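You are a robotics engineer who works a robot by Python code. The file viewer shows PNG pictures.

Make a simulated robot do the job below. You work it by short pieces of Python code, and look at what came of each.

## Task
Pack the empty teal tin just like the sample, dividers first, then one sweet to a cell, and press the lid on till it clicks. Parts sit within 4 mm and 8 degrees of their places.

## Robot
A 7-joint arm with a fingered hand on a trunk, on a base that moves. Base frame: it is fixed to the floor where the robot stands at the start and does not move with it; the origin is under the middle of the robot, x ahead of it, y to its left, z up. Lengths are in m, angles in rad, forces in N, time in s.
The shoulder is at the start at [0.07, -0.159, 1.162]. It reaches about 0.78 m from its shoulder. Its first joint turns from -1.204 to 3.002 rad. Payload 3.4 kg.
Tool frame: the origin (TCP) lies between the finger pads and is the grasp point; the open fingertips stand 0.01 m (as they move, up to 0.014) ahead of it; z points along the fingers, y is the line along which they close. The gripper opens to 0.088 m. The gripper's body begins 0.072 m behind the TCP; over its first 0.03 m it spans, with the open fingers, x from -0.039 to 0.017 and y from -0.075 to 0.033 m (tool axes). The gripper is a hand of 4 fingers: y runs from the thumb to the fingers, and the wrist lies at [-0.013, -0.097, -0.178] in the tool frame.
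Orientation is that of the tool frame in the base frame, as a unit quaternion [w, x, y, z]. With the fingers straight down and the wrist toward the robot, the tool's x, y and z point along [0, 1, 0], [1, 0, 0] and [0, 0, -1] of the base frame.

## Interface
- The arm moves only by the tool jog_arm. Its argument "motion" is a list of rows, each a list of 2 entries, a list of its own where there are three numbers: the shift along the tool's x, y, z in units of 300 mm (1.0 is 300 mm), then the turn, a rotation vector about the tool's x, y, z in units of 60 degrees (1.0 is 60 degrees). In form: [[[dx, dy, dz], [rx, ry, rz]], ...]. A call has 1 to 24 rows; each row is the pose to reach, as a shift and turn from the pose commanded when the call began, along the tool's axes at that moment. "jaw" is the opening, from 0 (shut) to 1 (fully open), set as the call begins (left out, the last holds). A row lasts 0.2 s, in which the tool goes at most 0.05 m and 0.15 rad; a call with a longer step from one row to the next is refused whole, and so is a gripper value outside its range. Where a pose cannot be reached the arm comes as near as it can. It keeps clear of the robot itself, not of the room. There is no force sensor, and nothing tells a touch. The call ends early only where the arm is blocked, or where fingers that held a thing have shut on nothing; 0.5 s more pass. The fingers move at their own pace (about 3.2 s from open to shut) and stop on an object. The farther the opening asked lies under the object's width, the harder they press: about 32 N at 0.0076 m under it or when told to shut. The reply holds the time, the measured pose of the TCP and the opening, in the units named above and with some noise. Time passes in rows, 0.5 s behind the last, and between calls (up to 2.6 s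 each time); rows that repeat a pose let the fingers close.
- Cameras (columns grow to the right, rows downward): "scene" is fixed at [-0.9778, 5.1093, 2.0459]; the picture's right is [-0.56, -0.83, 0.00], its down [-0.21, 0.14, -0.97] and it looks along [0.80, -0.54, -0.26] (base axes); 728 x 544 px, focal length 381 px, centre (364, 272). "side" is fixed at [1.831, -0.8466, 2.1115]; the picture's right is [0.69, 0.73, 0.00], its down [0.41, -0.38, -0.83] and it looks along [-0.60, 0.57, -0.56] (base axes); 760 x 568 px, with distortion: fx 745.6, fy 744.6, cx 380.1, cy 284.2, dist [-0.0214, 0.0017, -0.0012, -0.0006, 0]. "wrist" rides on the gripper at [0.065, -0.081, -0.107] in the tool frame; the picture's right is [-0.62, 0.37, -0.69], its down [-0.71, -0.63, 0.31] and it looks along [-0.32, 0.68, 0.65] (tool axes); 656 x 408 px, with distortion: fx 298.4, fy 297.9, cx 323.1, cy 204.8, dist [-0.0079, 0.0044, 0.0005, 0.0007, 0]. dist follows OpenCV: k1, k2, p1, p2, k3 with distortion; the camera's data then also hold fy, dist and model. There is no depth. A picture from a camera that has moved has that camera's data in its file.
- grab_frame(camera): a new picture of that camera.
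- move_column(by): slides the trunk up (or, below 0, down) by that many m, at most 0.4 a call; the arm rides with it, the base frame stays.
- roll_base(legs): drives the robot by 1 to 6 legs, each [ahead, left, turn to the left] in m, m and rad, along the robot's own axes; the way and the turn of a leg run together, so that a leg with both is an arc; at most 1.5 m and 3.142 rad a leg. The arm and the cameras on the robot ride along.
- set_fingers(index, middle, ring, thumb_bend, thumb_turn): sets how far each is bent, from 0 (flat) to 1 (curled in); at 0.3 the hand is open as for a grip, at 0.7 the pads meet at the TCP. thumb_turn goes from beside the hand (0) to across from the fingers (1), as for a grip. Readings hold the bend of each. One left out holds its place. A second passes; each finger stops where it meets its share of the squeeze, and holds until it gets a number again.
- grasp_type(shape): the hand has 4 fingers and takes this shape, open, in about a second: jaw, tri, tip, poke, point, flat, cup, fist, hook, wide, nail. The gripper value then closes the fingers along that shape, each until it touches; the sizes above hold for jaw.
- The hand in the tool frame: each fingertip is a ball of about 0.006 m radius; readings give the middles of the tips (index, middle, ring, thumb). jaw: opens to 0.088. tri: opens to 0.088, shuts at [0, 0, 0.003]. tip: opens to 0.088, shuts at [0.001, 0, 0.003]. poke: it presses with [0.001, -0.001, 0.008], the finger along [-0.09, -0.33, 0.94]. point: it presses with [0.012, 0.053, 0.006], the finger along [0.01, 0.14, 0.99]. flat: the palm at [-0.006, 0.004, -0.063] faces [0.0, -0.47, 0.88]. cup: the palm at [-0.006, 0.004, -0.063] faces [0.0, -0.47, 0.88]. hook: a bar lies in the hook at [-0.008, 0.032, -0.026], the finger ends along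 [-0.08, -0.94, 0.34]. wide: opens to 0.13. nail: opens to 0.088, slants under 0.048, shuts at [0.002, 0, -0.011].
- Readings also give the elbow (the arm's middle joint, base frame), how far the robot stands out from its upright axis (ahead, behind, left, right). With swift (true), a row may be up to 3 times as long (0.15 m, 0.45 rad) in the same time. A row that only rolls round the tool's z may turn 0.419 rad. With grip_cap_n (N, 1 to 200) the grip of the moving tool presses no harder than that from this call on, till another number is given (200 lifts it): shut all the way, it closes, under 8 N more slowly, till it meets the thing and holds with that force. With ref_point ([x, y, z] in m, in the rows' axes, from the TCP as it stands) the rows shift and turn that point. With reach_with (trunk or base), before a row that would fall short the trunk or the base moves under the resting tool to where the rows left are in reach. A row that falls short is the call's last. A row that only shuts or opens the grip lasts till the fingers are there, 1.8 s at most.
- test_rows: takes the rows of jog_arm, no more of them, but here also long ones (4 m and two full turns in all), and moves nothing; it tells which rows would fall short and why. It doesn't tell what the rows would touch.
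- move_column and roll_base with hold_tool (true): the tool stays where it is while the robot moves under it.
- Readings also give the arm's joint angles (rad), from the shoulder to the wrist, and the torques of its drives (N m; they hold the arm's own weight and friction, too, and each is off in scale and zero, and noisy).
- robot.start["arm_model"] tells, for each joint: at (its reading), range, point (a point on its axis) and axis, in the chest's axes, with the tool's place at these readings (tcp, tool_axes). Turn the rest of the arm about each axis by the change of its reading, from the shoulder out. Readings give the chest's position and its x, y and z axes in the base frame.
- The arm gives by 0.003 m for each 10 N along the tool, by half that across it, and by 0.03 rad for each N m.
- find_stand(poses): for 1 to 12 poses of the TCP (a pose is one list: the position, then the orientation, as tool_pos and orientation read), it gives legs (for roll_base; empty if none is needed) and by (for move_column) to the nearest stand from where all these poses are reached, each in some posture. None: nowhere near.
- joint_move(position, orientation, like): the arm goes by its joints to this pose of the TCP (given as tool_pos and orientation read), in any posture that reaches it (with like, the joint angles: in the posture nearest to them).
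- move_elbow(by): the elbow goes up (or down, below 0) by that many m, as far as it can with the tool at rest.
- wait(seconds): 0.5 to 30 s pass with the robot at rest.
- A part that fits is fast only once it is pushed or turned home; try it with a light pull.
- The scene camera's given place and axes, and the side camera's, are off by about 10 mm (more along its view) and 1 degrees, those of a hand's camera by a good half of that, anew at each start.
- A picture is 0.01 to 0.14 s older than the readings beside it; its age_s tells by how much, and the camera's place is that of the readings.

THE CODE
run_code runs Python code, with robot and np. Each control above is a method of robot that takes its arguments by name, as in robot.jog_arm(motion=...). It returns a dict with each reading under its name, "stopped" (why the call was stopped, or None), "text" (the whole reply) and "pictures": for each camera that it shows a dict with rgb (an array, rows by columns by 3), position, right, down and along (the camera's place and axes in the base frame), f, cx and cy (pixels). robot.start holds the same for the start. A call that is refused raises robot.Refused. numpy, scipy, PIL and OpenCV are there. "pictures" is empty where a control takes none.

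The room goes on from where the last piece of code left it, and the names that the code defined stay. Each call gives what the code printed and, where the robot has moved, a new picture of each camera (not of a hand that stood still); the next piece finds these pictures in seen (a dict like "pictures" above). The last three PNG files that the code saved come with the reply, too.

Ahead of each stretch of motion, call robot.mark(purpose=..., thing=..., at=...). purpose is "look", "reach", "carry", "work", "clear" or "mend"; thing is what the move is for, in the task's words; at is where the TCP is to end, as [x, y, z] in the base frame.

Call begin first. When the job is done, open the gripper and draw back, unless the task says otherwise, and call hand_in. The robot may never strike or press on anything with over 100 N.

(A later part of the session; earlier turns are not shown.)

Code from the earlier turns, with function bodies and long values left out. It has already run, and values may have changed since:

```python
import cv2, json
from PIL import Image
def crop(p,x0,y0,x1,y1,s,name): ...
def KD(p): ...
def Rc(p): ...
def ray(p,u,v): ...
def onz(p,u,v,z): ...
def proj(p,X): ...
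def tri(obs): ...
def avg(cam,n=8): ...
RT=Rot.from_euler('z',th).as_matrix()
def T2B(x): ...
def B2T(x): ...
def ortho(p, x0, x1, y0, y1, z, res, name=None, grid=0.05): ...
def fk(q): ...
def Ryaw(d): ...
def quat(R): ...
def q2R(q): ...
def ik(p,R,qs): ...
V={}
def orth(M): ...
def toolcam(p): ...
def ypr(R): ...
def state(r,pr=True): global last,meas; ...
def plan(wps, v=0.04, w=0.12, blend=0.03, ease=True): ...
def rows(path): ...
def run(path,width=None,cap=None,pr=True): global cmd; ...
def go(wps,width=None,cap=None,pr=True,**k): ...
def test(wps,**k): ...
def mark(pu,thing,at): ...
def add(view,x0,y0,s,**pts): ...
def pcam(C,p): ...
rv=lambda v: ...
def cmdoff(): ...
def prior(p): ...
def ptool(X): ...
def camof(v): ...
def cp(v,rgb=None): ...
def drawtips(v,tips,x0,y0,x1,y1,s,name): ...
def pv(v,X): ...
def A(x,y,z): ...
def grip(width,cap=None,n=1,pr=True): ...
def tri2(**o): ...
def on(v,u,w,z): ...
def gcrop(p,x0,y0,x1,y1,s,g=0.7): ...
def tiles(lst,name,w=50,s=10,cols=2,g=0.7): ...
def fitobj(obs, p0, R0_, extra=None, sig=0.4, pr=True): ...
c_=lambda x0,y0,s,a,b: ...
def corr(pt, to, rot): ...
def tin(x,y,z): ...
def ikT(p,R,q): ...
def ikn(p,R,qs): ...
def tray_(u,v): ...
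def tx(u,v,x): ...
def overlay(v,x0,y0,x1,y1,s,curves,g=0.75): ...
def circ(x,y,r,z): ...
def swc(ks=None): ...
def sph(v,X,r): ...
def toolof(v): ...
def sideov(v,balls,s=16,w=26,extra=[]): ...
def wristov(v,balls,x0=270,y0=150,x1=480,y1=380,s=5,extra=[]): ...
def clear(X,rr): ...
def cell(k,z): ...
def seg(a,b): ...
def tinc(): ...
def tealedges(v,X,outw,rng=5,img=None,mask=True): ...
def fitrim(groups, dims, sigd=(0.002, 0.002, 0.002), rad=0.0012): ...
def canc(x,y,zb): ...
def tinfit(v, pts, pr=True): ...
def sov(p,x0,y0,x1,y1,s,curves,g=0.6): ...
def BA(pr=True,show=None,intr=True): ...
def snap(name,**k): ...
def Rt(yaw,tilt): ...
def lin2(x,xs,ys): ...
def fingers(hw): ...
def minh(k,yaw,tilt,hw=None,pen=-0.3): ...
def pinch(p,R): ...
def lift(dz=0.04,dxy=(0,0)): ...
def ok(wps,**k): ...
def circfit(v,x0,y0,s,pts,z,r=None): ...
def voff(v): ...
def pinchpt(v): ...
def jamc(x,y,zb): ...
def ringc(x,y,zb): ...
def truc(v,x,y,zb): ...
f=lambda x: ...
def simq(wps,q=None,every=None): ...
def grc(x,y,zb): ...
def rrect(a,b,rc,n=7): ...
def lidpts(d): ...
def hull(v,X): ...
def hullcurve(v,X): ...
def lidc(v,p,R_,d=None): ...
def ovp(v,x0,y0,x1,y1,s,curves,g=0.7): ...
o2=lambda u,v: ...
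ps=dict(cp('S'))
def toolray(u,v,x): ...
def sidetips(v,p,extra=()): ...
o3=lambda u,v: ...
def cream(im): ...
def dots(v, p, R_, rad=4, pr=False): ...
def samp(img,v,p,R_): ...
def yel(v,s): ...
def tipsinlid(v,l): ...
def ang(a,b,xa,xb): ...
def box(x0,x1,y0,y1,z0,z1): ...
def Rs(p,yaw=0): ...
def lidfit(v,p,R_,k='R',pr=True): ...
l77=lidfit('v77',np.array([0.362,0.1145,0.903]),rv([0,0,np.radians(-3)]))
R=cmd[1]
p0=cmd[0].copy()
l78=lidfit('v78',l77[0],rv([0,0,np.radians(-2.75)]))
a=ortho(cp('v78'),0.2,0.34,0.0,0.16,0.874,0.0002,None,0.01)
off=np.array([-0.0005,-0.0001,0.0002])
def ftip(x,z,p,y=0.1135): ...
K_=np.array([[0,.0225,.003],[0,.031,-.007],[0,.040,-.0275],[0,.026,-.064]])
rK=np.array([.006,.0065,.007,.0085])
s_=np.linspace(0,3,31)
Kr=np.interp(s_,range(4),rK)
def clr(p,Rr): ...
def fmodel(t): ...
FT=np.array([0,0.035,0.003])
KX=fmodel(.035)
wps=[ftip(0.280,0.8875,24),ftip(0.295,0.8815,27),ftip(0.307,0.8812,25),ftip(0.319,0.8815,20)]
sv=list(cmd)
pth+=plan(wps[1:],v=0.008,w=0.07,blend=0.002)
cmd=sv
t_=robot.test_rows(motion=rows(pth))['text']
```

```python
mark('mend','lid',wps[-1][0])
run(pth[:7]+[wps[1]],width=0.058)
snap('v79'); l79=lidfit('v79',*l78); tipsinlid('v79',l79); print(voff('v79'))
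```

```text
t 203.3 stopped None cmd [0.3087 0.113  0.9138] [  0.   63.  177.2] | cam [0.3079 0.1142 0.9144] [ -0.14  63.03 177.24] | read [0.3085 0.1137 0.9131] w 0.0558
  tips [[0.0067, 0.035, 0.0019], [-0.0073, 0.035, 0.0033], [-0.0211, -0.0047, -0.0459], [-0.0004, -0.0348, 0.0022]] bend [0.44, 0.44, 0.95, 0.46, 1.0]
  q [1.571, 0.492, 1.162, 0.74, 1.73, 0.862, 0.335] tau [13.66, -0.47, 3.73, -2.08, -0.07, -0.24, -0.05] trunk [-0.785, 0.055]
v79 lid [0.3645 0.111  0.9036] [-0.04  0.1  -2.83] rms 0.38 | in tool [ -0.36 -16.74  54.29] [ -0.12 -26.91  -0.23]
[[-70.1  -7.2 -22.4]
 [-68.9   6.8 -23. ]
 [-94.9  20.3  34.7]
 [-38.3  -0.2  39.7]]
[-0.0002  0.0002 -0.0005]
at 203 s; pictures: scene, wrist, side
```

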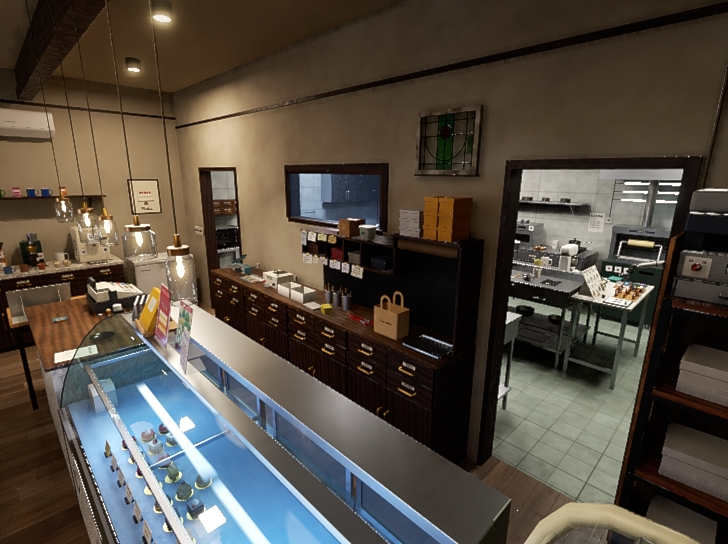

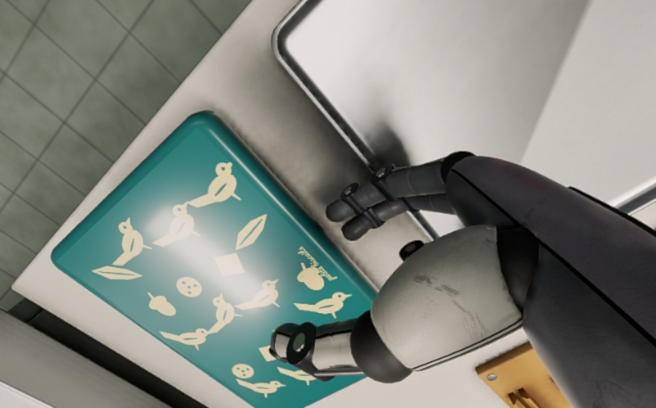

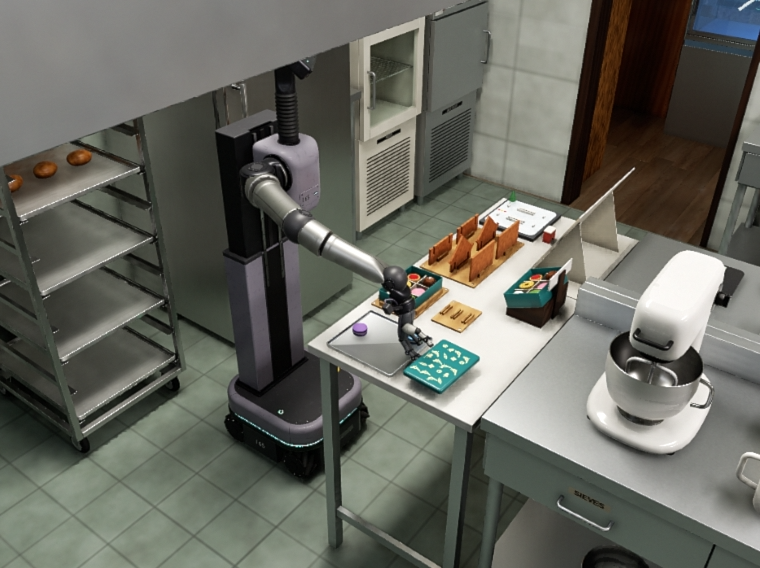

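```python
go(wps[2:],v=0.008,w=0.07,blend=0.002,pr=False)
snap('v80'); l80=lidfit('v80',*l79); tipsinlid('v80',l80)
assert np.linalg.norm(l80[0]-l79[0])<0.004
p0=cmd[0].copy(); p1=np.array([0.3210,0.1132,0.9035])-off
pth=[(p0+(p1-p0)*s,Rs(20-6*s,-2.8)) for s in np.linspace(0.1,1,10)]
for i,(p_,R_) in enumerate(pth):
    KX=fmodel(.035-.0018*(i+1)); print(clr(p_,R_),end=' ')
run(pth+[pth[-1]]*2,width=0,cap=25)
snap('v81'); l81=lidfit('v81',*l79); tipsinlid('v81',l81); print(voff('v81'))
Image.fromarray(gcrop(avg('side',10),375,305,485,400,10,0.7)).save('b.png')
```

```text
v80 lid [0.3648 0.1104 0.9036] [-0.05 -0.05 -2.89] rms 0.45 | in tool [ 0.83 -1.73 38.48] [ -0.   -20.37  -0.18]
[[-47.1  -6.  -21.7]
 [-45.8   8.  -22.2]
 [-78.1  21.7  32.2]
 [-22.5   1.1  43.6]]
[11.   2.6 24.8 12.6] [10.3  2.2 23.7 11.8] [ 9.3  1.7 22.6 11.1] [ 8.3  1.3 21.6 10.4] [ 7.4  0.8 20.5  9.7] [ 6.4  0.3 19.4  9.1] [ 5.2 -0.2 18.3  8.4] [ 4.1 -0.7 17.2  7.7] [ 2.9 -1.2 16.1  7.1] [ 1.6 -1.8 14.9  6.2] t 207.6 stopped None cmd [0.3215 0.1133 0.9033] [  0.   76.  177.2] | cam [0.3228 0.1137 0.9076] [  0.05  76.45 177.29] | read [0.3238 0.1142 0.9049] w 0.001
  tips [[0.0075, 0.0023, 0.0021], [-0.008, -0.0005, 0.0017], [-0.0208, -0.0061, -0.0506], [0.0002, -0.0108, 0.0019]] bend [0.71, 0.72, 0.99, 0.66, 1.0]
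  q [1.567, 0.548, 1.052, 0.897, 1.497, 0.546, 0.625] tau [10.79, 0.99, 2.31, -1.16, 0.04, 0.6, 0.04] trunk [-0.785, 0.055]
v81 lid [0.3658 0.1108 0.906 ] [-0.24  6.49 -2.82] rms 0.44 | in tool [  0.43 -11.78  41.81] [-0.47 -7.05 -0.13]
[[-41.1  -7.1  -9.2]
 [-41.2   8.4  -6.2]
 [-92.4  21.    5.9]
 [-39.7   0.1   3.9]]
[0.001 0.    0.001]
at 208 s; pictures: scene, wrist, side, b.png
```

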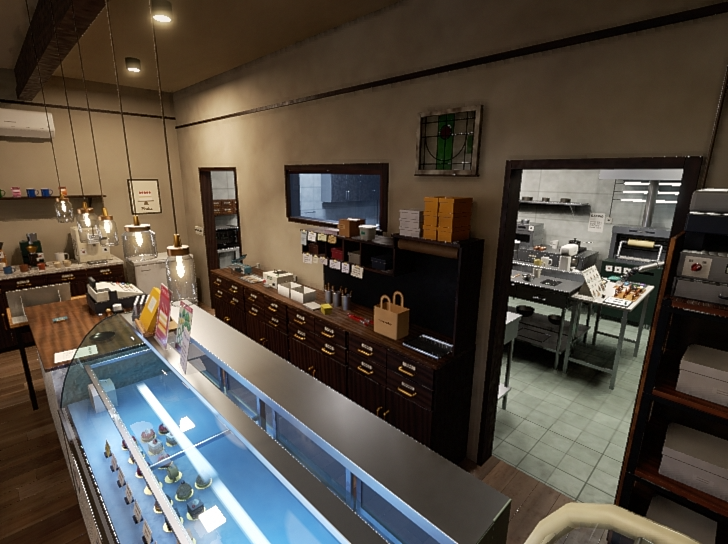

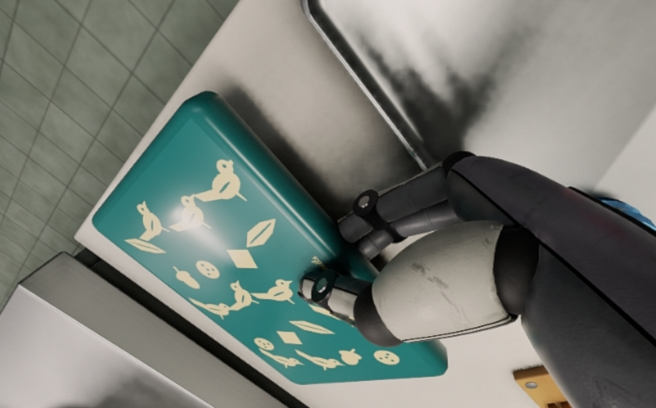

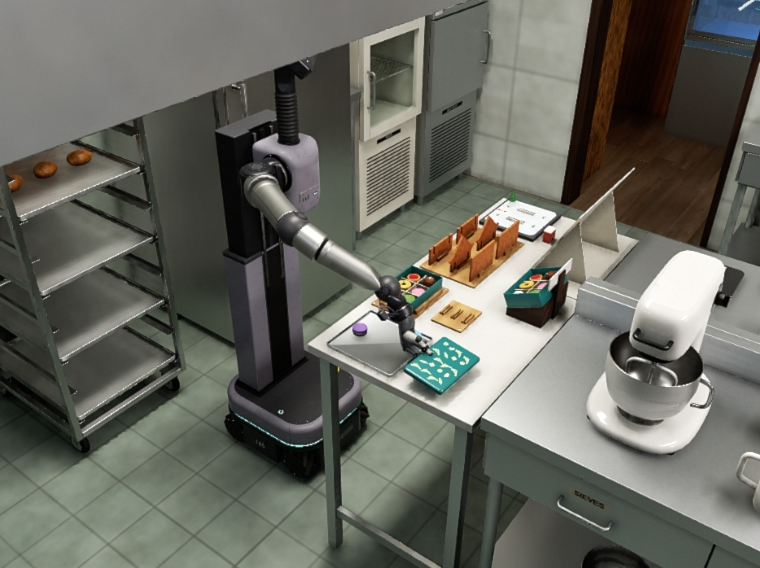

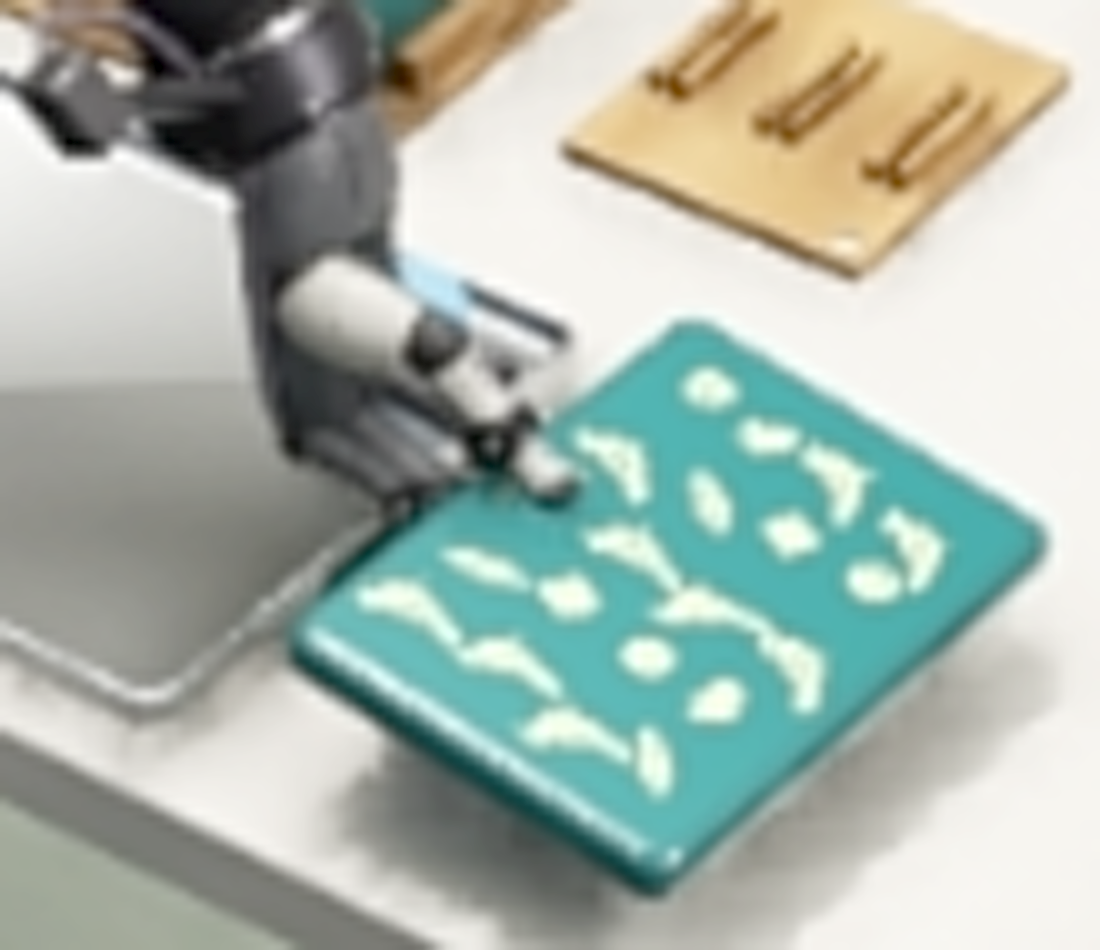

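```python
mark('carry','lid',[0.056,0.354,0.94])
go([(cmd[0]+[0,0,0.03],Rs(3,-2.8))],v=0.006,w=0.04)
def follow(l,v0,v1):
    t0,R0_=toolof(v0); t1,R1_=toolof(v1); D=R1_@R0_.T; return t1+D@(l[0]-t0),D@l[1]
snap('v82'); print(voff('v82'))
g=follow(l81,'v81','v82')
for dd in (0,7,14):
    D=rv([0,np.radians(dd),0]); t=toolof('v82')[0]; l82=lidfit('v82',t+D@(g[0]-t),D@g[1])
Image.fromarray(gcrop(avg('side',10),375,295,485,400,10,0.7)).save('b.png')
```

```text
t 209.4 stopped None cmd [0.3215 0.1133 0.9333] [ -0.   87.  177.2] | cam [0.3216 0.1122 0.9347] [ -1.35  87.   175.74] | read [0.323  0.1123 0.9345] w 0.0006
  tips [[0.0091, 0.0006, 0.002], [-0.0079, 0.0013, 0.0017], [-0.021, -0.0039, -0.0546], [0.0018, -0.0084, 0.0019]] bend [0.71, 0.72, 1.0, 0.66, 1.0]
  q [1.635, 0.628, 0.977, 1.093, 1.023, 0.429, 1.117] tau [13.0, 0.09, 5.0, -1.92, -0.34, -0.3, 0.02] trunk [-0.785, 0.055]
[ 0.0005 -0.0008  0.0002]
v82 lid [0.3784 0.1077 0.9324] [-1.17 -3.64 -9.61] rms 1.0 | in tool [ 1.94 -1.8  56.56] [-1.03 -6.6  -6.76]
v82 lid [0.3642 0.1093 0.9336] [-1.    7.86 -3.25] rms 0.64 | in tool [ 1.04 -2.24 42.29] [-1.31  4.91 -0.41]
v82 lid [0.3642 0.1093 0.9336] [-1.    7.86 -3.25] rms 0.64 | in tool [ 1.04 -2.24 42.29] [-1.31  4.91 -0.41]
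at 209 s; pictures: scene, wrist, side, b.png
```

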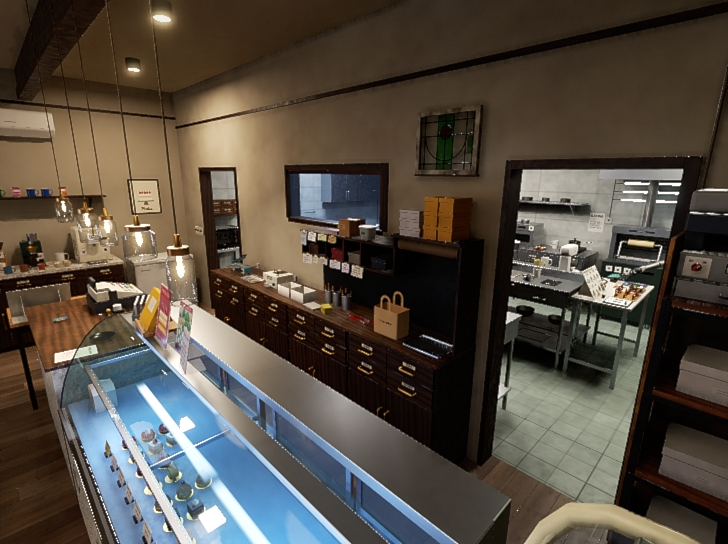

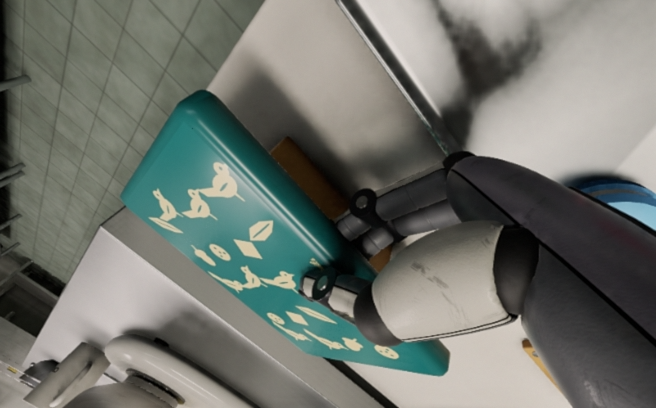

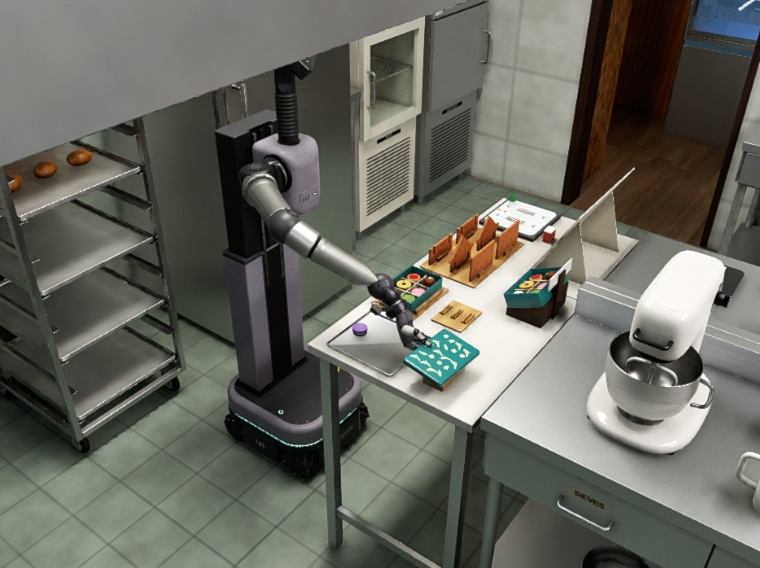

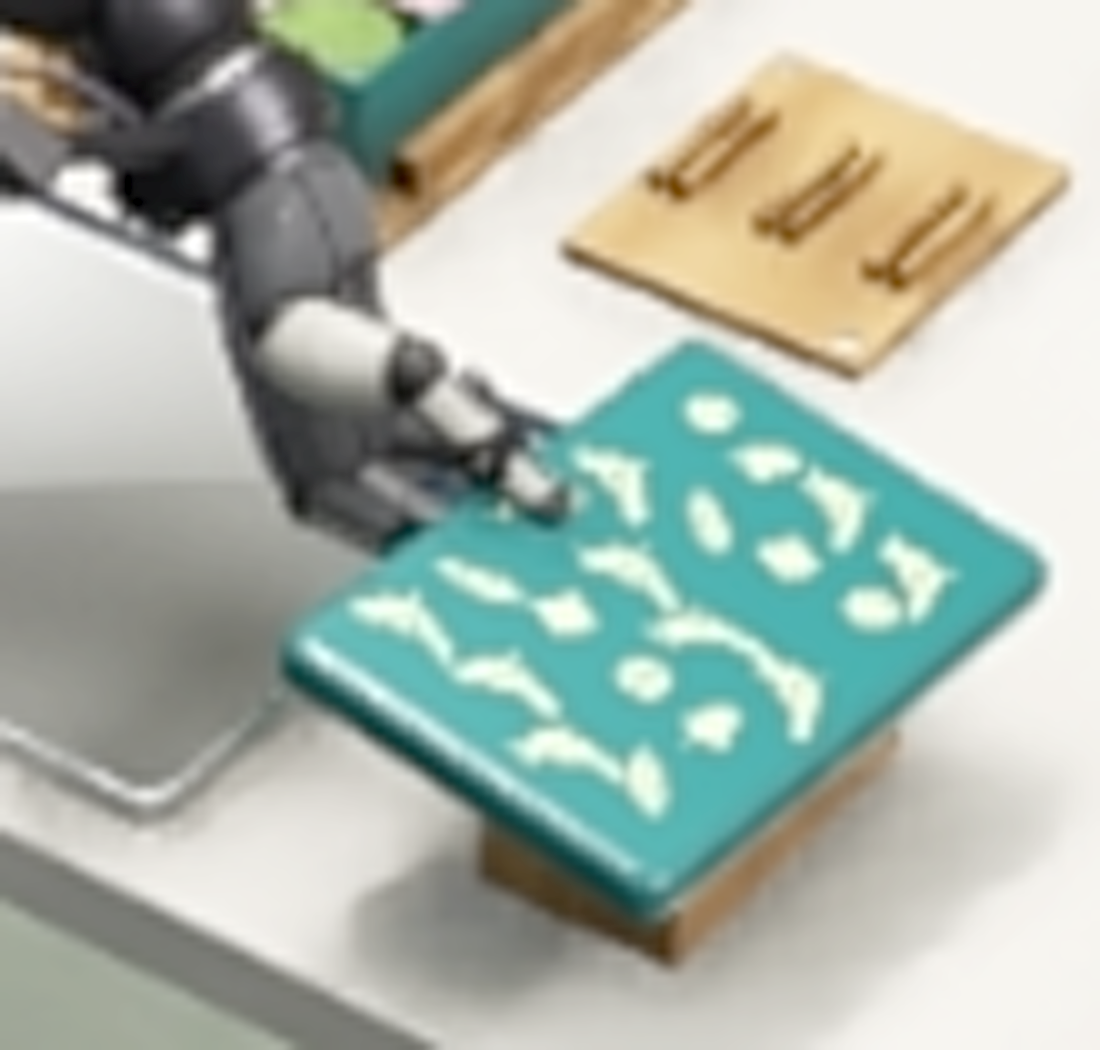

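```python
mark('carry','lid',[0.031,0.355,0.925])
R=rv([np.radians(1),0,0])@Rs(-4,1.1)
wps=[(np.array([0.30,0.13,0.975]),Rs(0,-2.5)),(np.array([0.045,0.342,0.977]),R),(np.array([0.029,0.3555,0.967]),R)]
ok(wps+[(np.array([0.029,0.3555,0.912]),R),(np.array([-0.005,0.3555,0.912]),R)],v=0.028,blend=0.02)
go(wps,v=0.028,blend=0.02)
snap('v83'); print(voff('v83')); l83=lidfit('v83',*follow(l82,'v82','v83'))
def tinout(x,y,yaw,a=.0579,b=.0861,z=.913):
    P=rrect(a,b,.005); P=np.vstack([P,P[:1]]); Rz=rv([0,0,np.radians(yaw)])
    return [np.vstack([np.linspace(u,v,12) for u,v in zip(Q,Q[1:])]) for Q in [np.c_[P,np.full(len(P),z)]@Rz.T+[x,y,0]]]
Image.fromarray(ovp('v83',0,0,656,408,2,lidc('v83',*l83)+tinout(.0992,.3548,.65))).save('a.png')
Image.fromarray(gcrop(avg('side',10),350,225,460,330,10,0.7)).save('b.png')
```

```text
t 213.2 stopped None cmd [0.029  0.3555 0.967 ] [-166.02   85.86   15.05] | cam [0.0271 0.357  0.9697] [-164.02   86.02   17.17] | read [0.0283 0.3563 0.969 ] w 0.0007
  tips [[0.009, 0.0004, 0.0017], [-0.0079, 0.0013, 0.0017], [-0.021, -0.0039, -0.0546], [0.002, -0.0091, 0.0008]] bend [0.71, 0.72, 1.0, 0.66, 1.0]
  q [1.583, 0.501, 1.134, 2.358, 0.335, 1.648, 2.021] tau [8.88, 0.31, 4.6, 0.91, -0.68, 0.27, -0.04] trunk [-0.785, 0.055]
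[-0.0005  0.0002  0.0007]
v83 lid [0.0708 0.3559 0.9725] [1.79 1.04 1.12] rms 0.56 | in tool [ 0.61 -1.98 42.53] [ 0.63  4.89 -0.14]
at 213 s; pictures: scene, wrist, side, a.png, b.png
```

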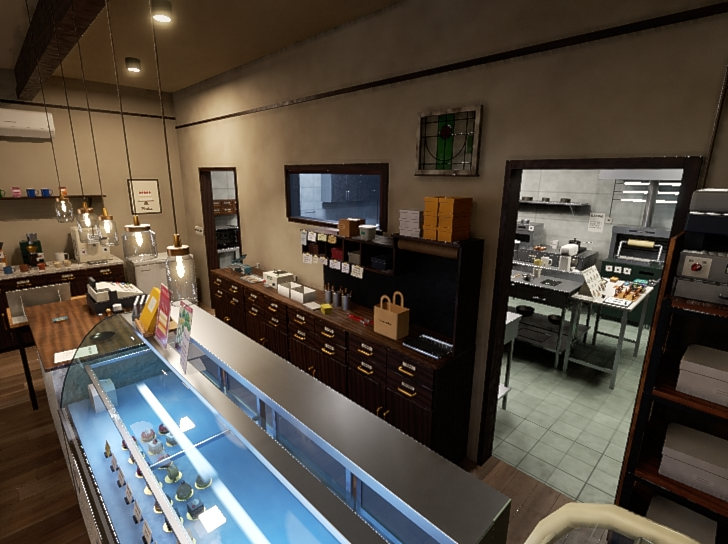

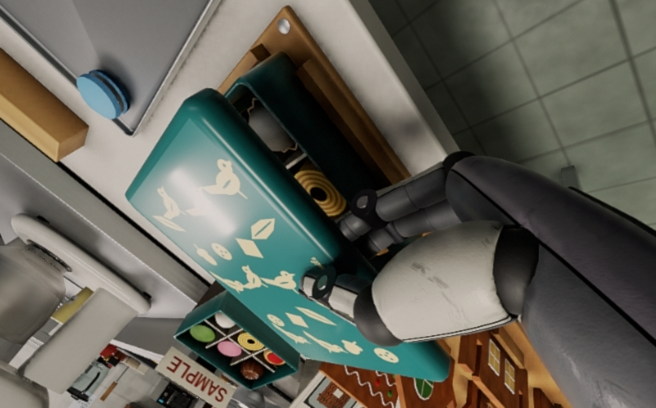

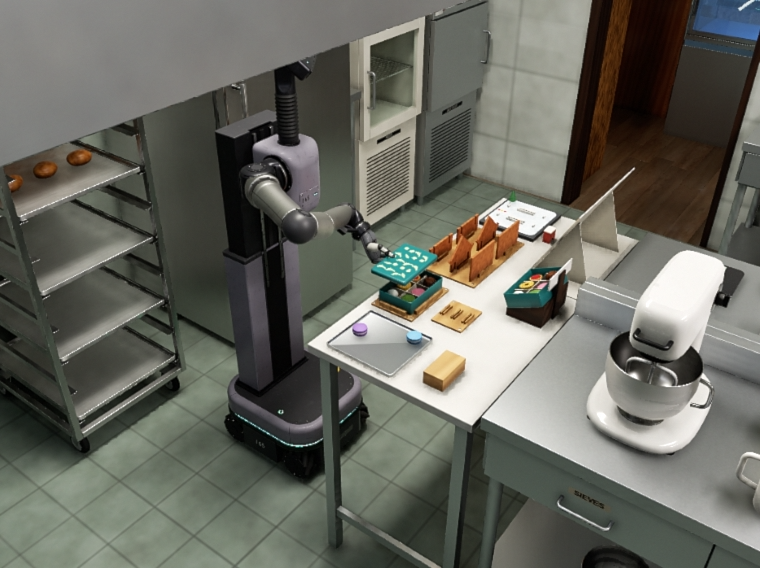

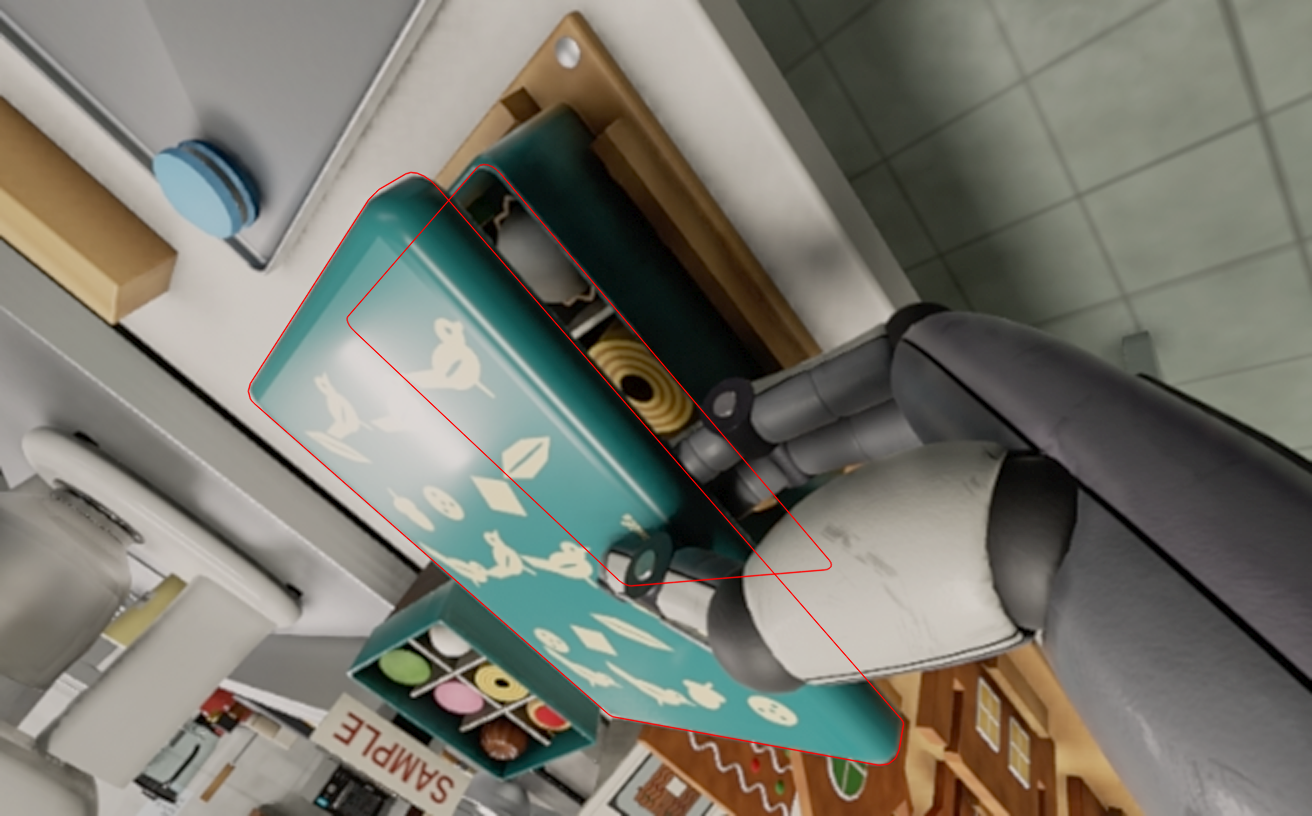

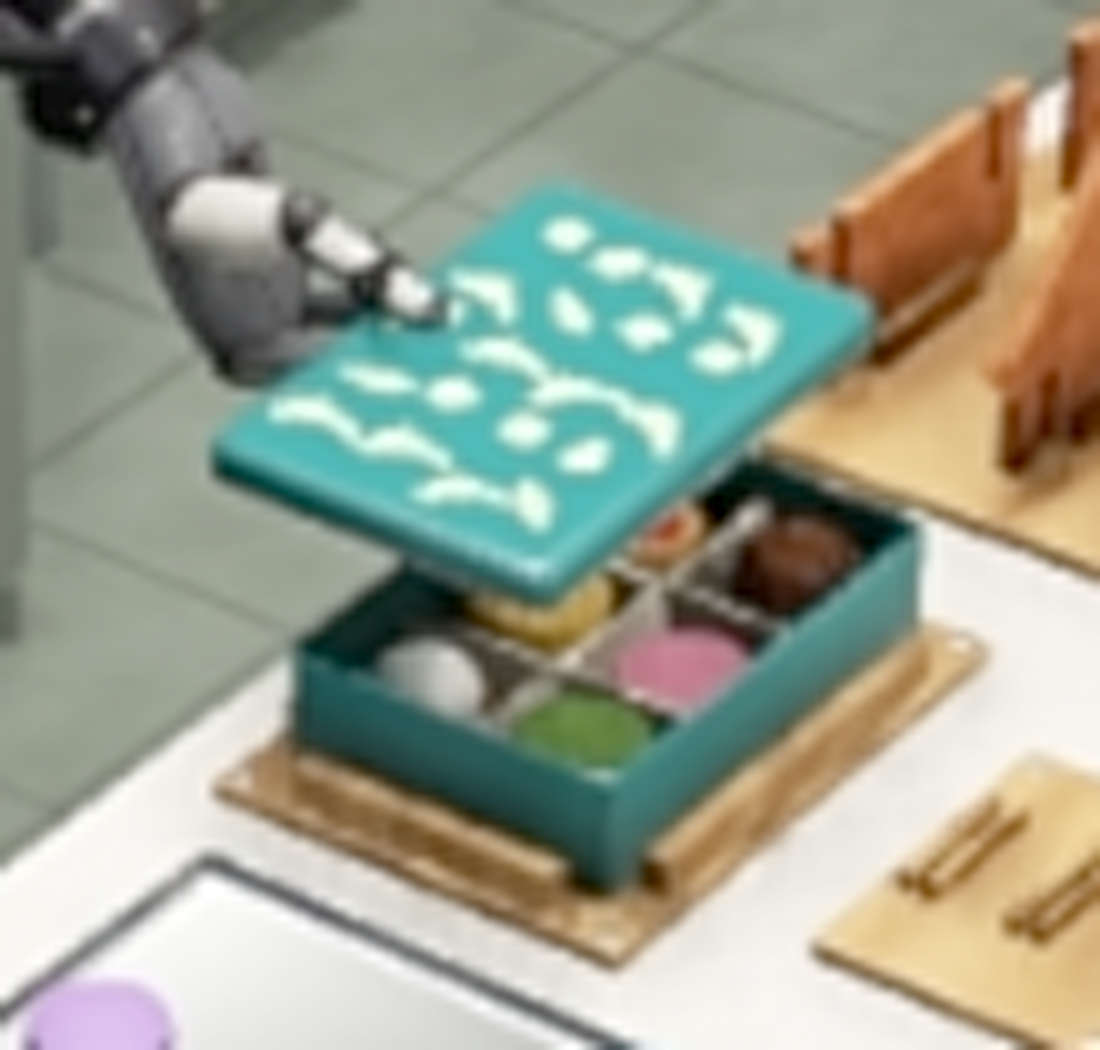

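```python
Image.fromarray(gcrop(V['v83'],170,0,340,125,8,0.45)).save('a.png')
print(camof('v83')[0])
Image.fromarray(np.hstack([gcrop(V['v59'],0,280,130,408,5,0.6),gcrop(V['v58'],0,280,130,408,5,0.6)])).save('b.png')
ps['rgb']=avg('side',20)['rgb']
Image.fromarray(sov(ps,365,235,455,330,12,lidc('S',*l83)+tinout(.0992,.3548,.65),0.7)).save('c.png')
```

```text
[-0.0751  0.2859  1.036 ]
at 213 s; pictures: a.png, b.png, c.png
```

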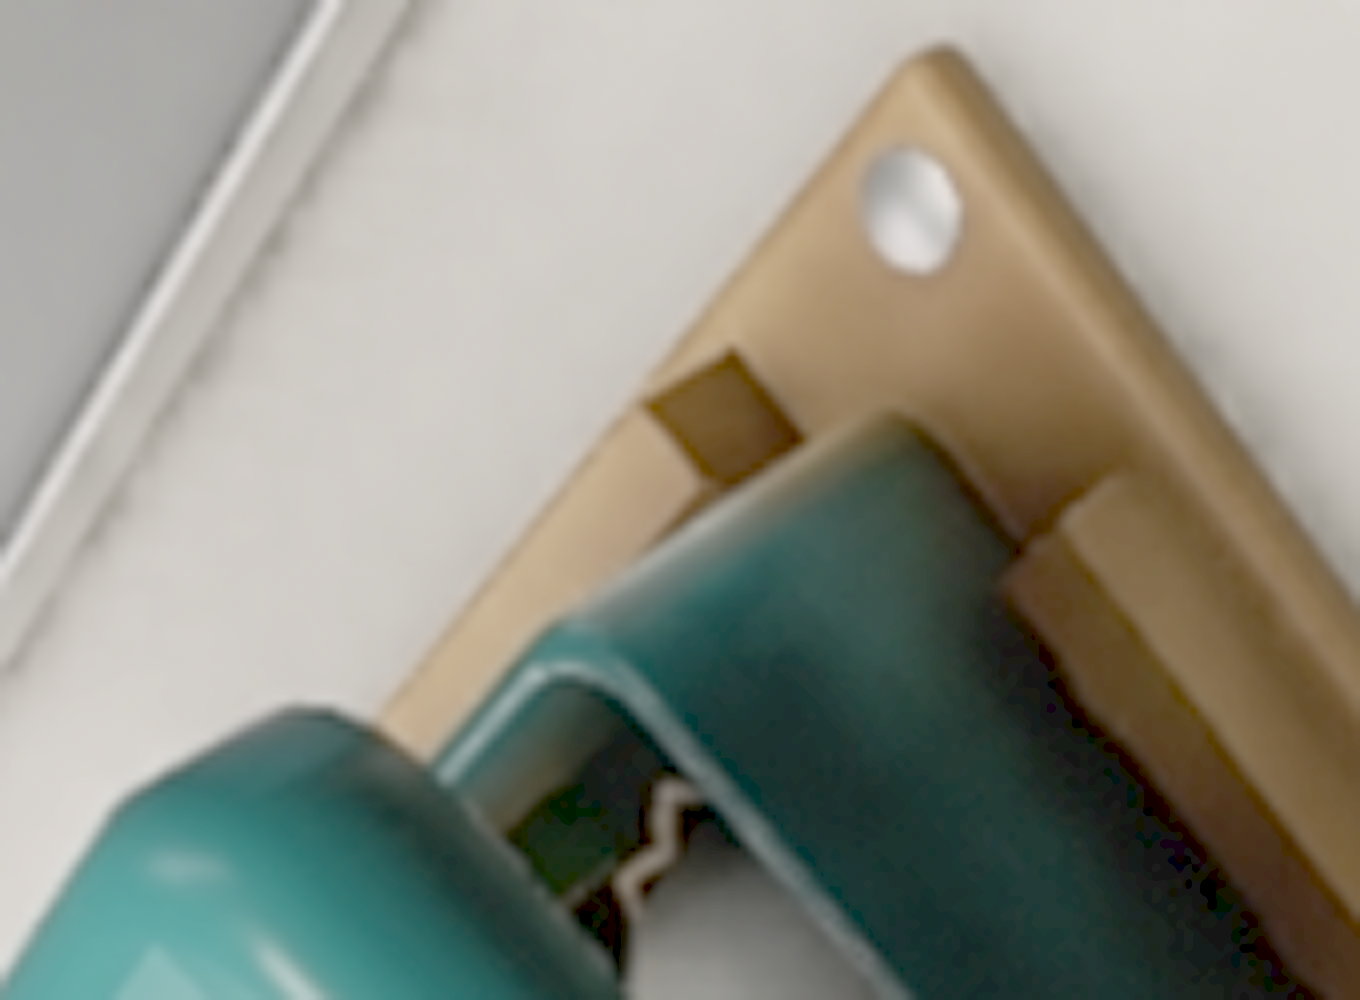

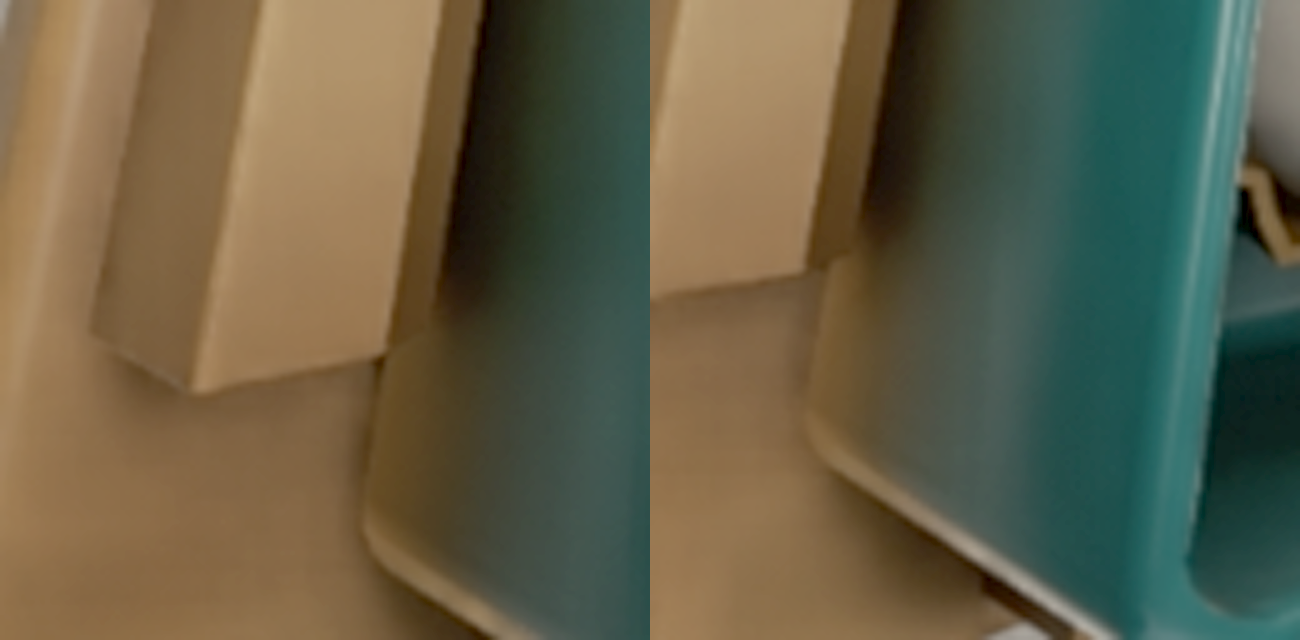

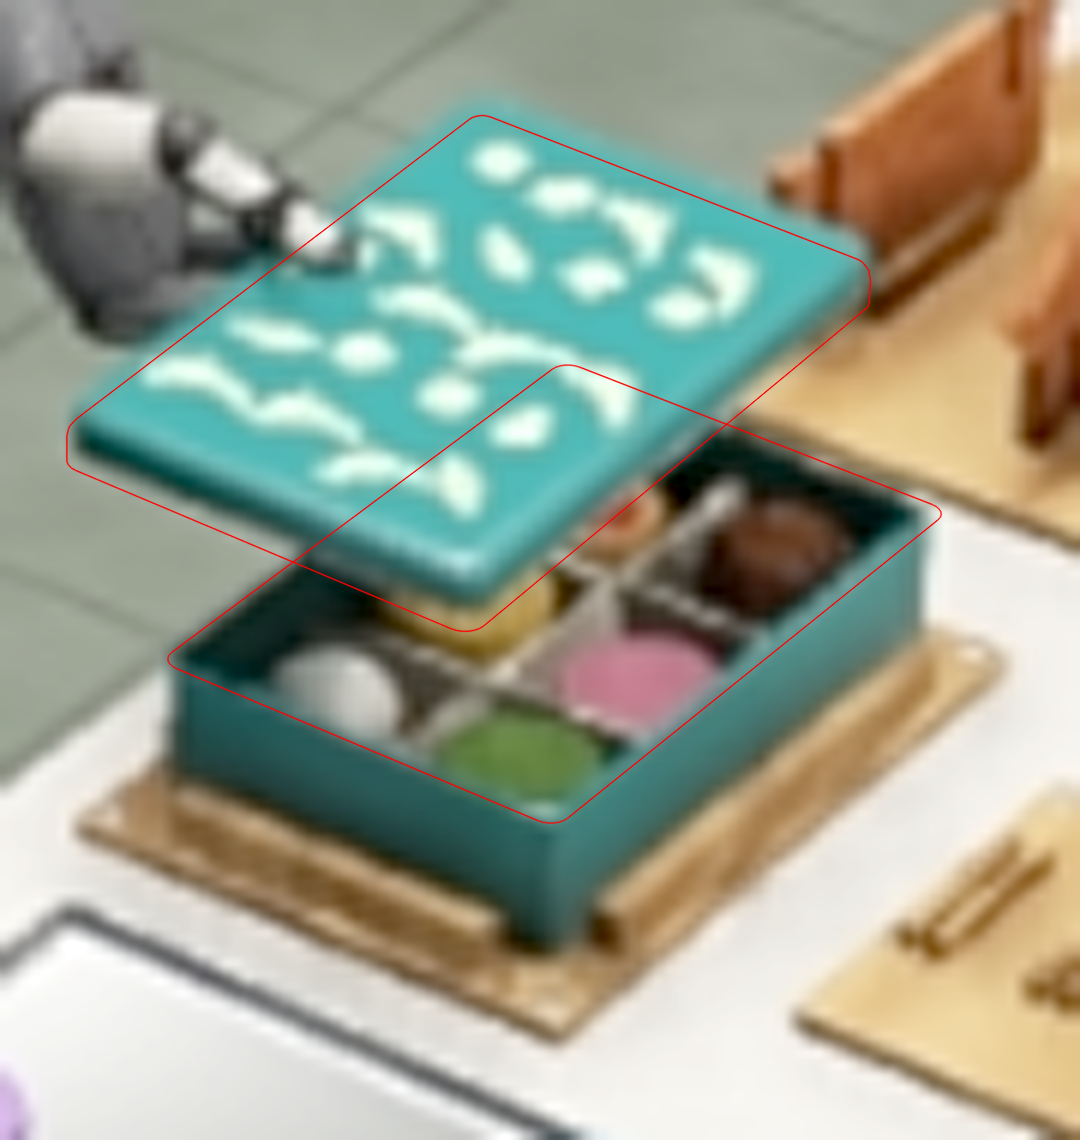

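```python
c83=camof('v83')[0]
def dirv(v,u,w): return RT.T@ray(cp(v),u,w)[1]
z8=lambda a,b:(170+a/8,b/8)
for nm,pts in (('tin edge',[(580,603),(700,522),(800,455),(870,414)]),('lid edge',[(135,792),(200,753),(270,715)])):
    print(nm,[round(dirv('v83',*z8(*p))[1]/dirv('v83',*z8(*p))[0],4) for p in pts])
print('right rim outer',[on('v83',*z8(*p),0.9125).round(4) for p in [(437,765),(490,700),(540,638)]])
print('near rim inner',[on('v83',*z8(*p),0.9135).round(4) for p in [(650,738),(750,848),(880,995)]],on('v83',350,207.5,0.9135))
print('tin foot',[on('v83',*z8(*p),0.869).round(4) for p in [(935,440),(1015,545)]])
print('strip',[on('v83',*z8(*p),0.869).round(4) for p in [(1122,468),(732,347)]],[on('v83',*z8(*p),0.881).round(4) for p in [(1058,522),(1000,583),(645,405)]])
print('strip v59',on('v59',90/5,280+335/5,0.869),on('v59',195/5,280+392/5,0.881),on('v59',385/5,280+355/5,0.881),on('v59',195/5,280+392/5,0.878))
print('lid right sil',[on('v83',*z8(*p),0.9725-0.0028-0.0045+0.0006).round(4) for p in [(105,820),(5,965)]],on('v83',127,189,0.9725-0.0028-0.0045-0.001))
print('ring',on('v83',318.5,194,0.9003))
im=ortho(cp('v83'),0.0,0.1,0.245,0.38,0.9125,0.000125,None,0.01); im=(255*(im/255.)**0.5).astype('u1'); Image.fromarray(im).save('a.png')
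im=ortho(cp('v60'),0.03,0.17,0.255,0.45,0.9125,0.00016,None,0.01); im=(255*(im/255.)**0.6).astype('u1'); Image.fromarray(im).save('b.png')
```

```text
tin edge [np.float64(-0.1639), np.float64(-0.1636), np.float64(-0.1631), np.float64(-0.1599)]
lid edge [np.float64(-0.2032), np.float64(-0.2023), np.float64(-0.1998)]
right rim outer [array([0.0621, 0.2668, 0.9125]), array([0.0538, 0.2666, 0.9125]), array([0.0465, 0.2664, 0.9125])]
near rim inner [array([0.0437, 0.2754, 0.9135]), array([0.0432, 0.2844, 0.9135]), array([0.0427, 0.297 , 0.9135])] [0.0426 0.3615 0.9135]
tin foot [array([0.0434, 0.271 , 0.869 ]), array([0.0434, 0.2803, 0.869 ])]
strip [array([0.0316, 0.2814, 0.869 ]), array([0.0532, 0.2561, 0.869 ])] [array([0.0307, 0.2815, 0.881 ]), array([0.0379, 0.2819, 0.881 ]), array([0.0536, 0.2563, 0.881 ])]
strip v59 [0.0304 0.2832 0.869 ] [0.0309 0.2828 0.881 ] [0.038  0.2827 0.881 ] [0.0319 0.282  0.878 ]
lid right sil [array([0.0216, 0.2666, 0.9658]), array([0.0355, 0.2667, 0.9658])] [0.1251 0.2686 0.9642]
ring [0.0702 0.351  0.9003]
at 213 s; pictures: a.png, b.png
```

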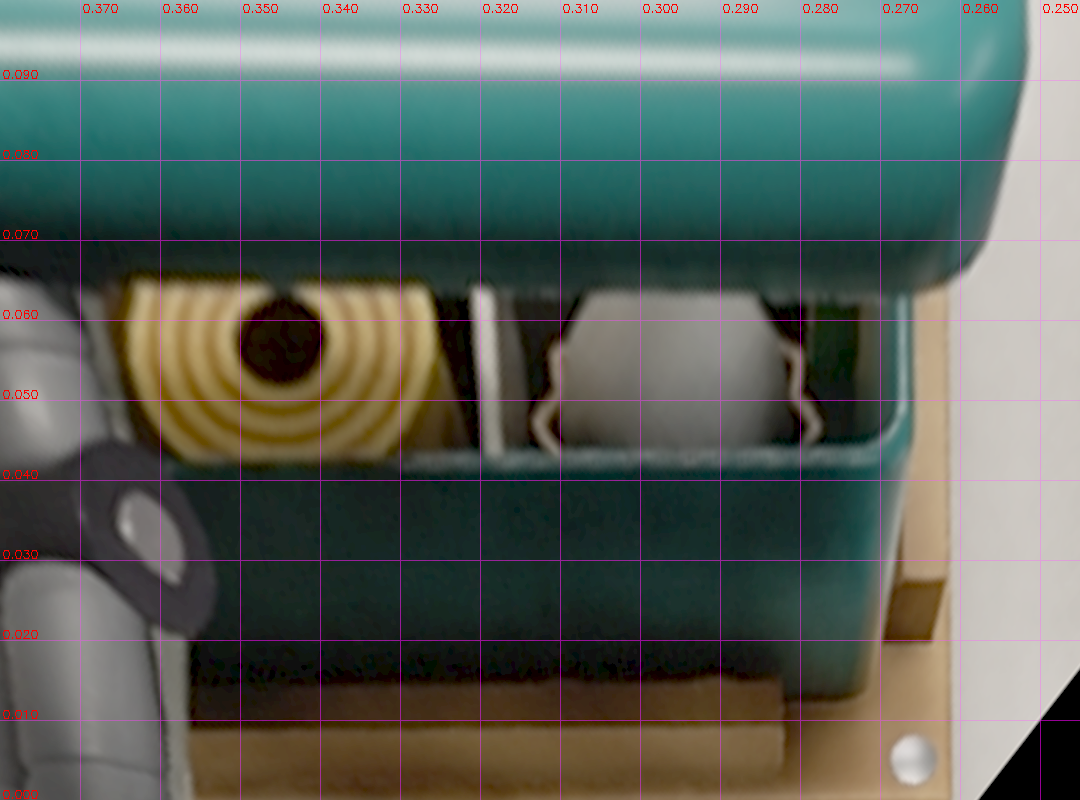

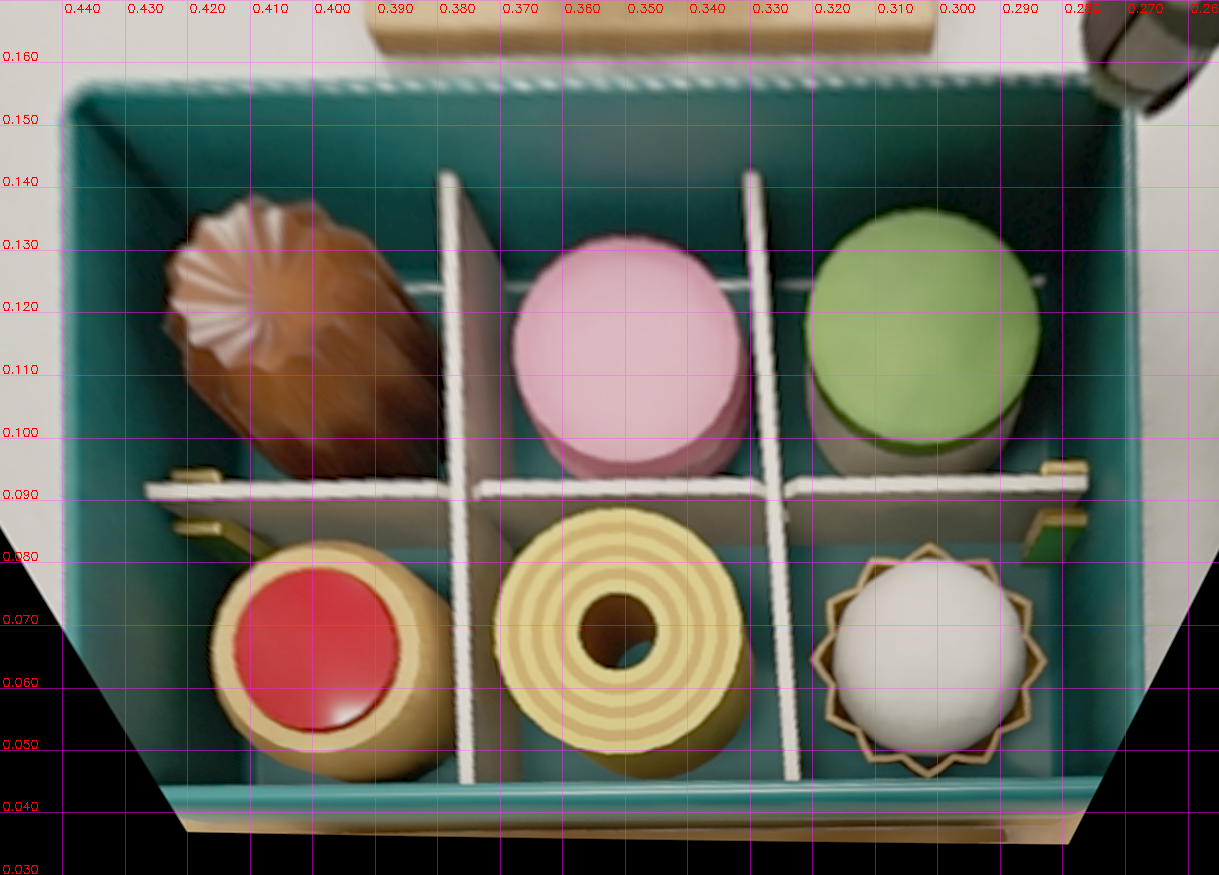

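```python
R=rv([np.radians(0.3),0,0])@Rs(-5,0.8)
go([(np.array([0.0292,0.3513,0.945]),R),(np.array([0.0292,0.3513,0.925]),R)],v=0.01,blend=0.005)
snap('v84'); print(voff('v84')); l84=lidfit('v84',*follow(l83,'v83','v84'))
def vedge(v,x,z0,z1):
    # picture rectified on the upright plane at x: columns = y (left to right), rows = z
    ys=np.arange(0.30,0.25,-0.00006); zs=np.arange(z1,z0,-0.00006); Y,Z=np.meshgrid(ys,zs)
    u=pv(v,np.c_[np.full(Y.size,x),Y.ravel(),Z.ravel()])-.5
    im=cv2.remap(V[v]['rgb'],u[:,0].reshape(Y.shape).astype('f4'),u[:,1].reshape(Y.shape).astype('f4'),cv2.INTER_CUBIC); im=(255*(im/255.)**0.5).astype('u1')
    for y in np.arange(0.255,0.30,0.005):
        c=int((0.30-y)/0.00006); im[::4,c]=(255,0,255); cv2.putText(im,'%.3f'%y,(c+2,12),0,0.4,(255,0,0),1)
    return im
Image.fromarray(np.hstack([vedge('v83',0.047,0.86,0.915),vedge('v84',0.047,0.86,0.915)])).save('a.png')
ps['rgb']=avg('side',12)['rgb']
Image.fromarray(gcrop(ps,365,245,455,330,12,0.7)).save('c.png')
```

```text
t 214.8 stopped None cmd [0.0292 0.3513 0.925 ] [-176.57   84.99    4.22] | cam [0.0286 0.3518 0.927 ] [-178.02   85.17    2.81] | read [0.0289 0.3529 0.9258] w 0.0007
  tips [[0.009, 0.0004, 0.0017], [-0.0079, 0.0013, 0.0017], [-0.021, -0.0039, -0.0546], [0.002, -0.0091, 0.0008]] bend [0.71, 0.72, 1.0, 0.66, 1.0]
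  q [1.499, 0.468, 1.033, 2.274, 0.199, 1.632, 2.072] tau [8.55, -0.44, 4.36, 0.92, -0.69, 0.33, -0.01] trunk [-0.785, 0.055]
[-0.0001  0.0002  0.0002]
v84 lid [0.0713 0.3515 0.9308] [0.92 0.15 0.74] rms 0.61 | in tool [ 0.57 -1.95 42.52] [ 0.65  4.99 -0.08]
at 215 s; pictures: scene, wrist, side, a.png, c.png
```

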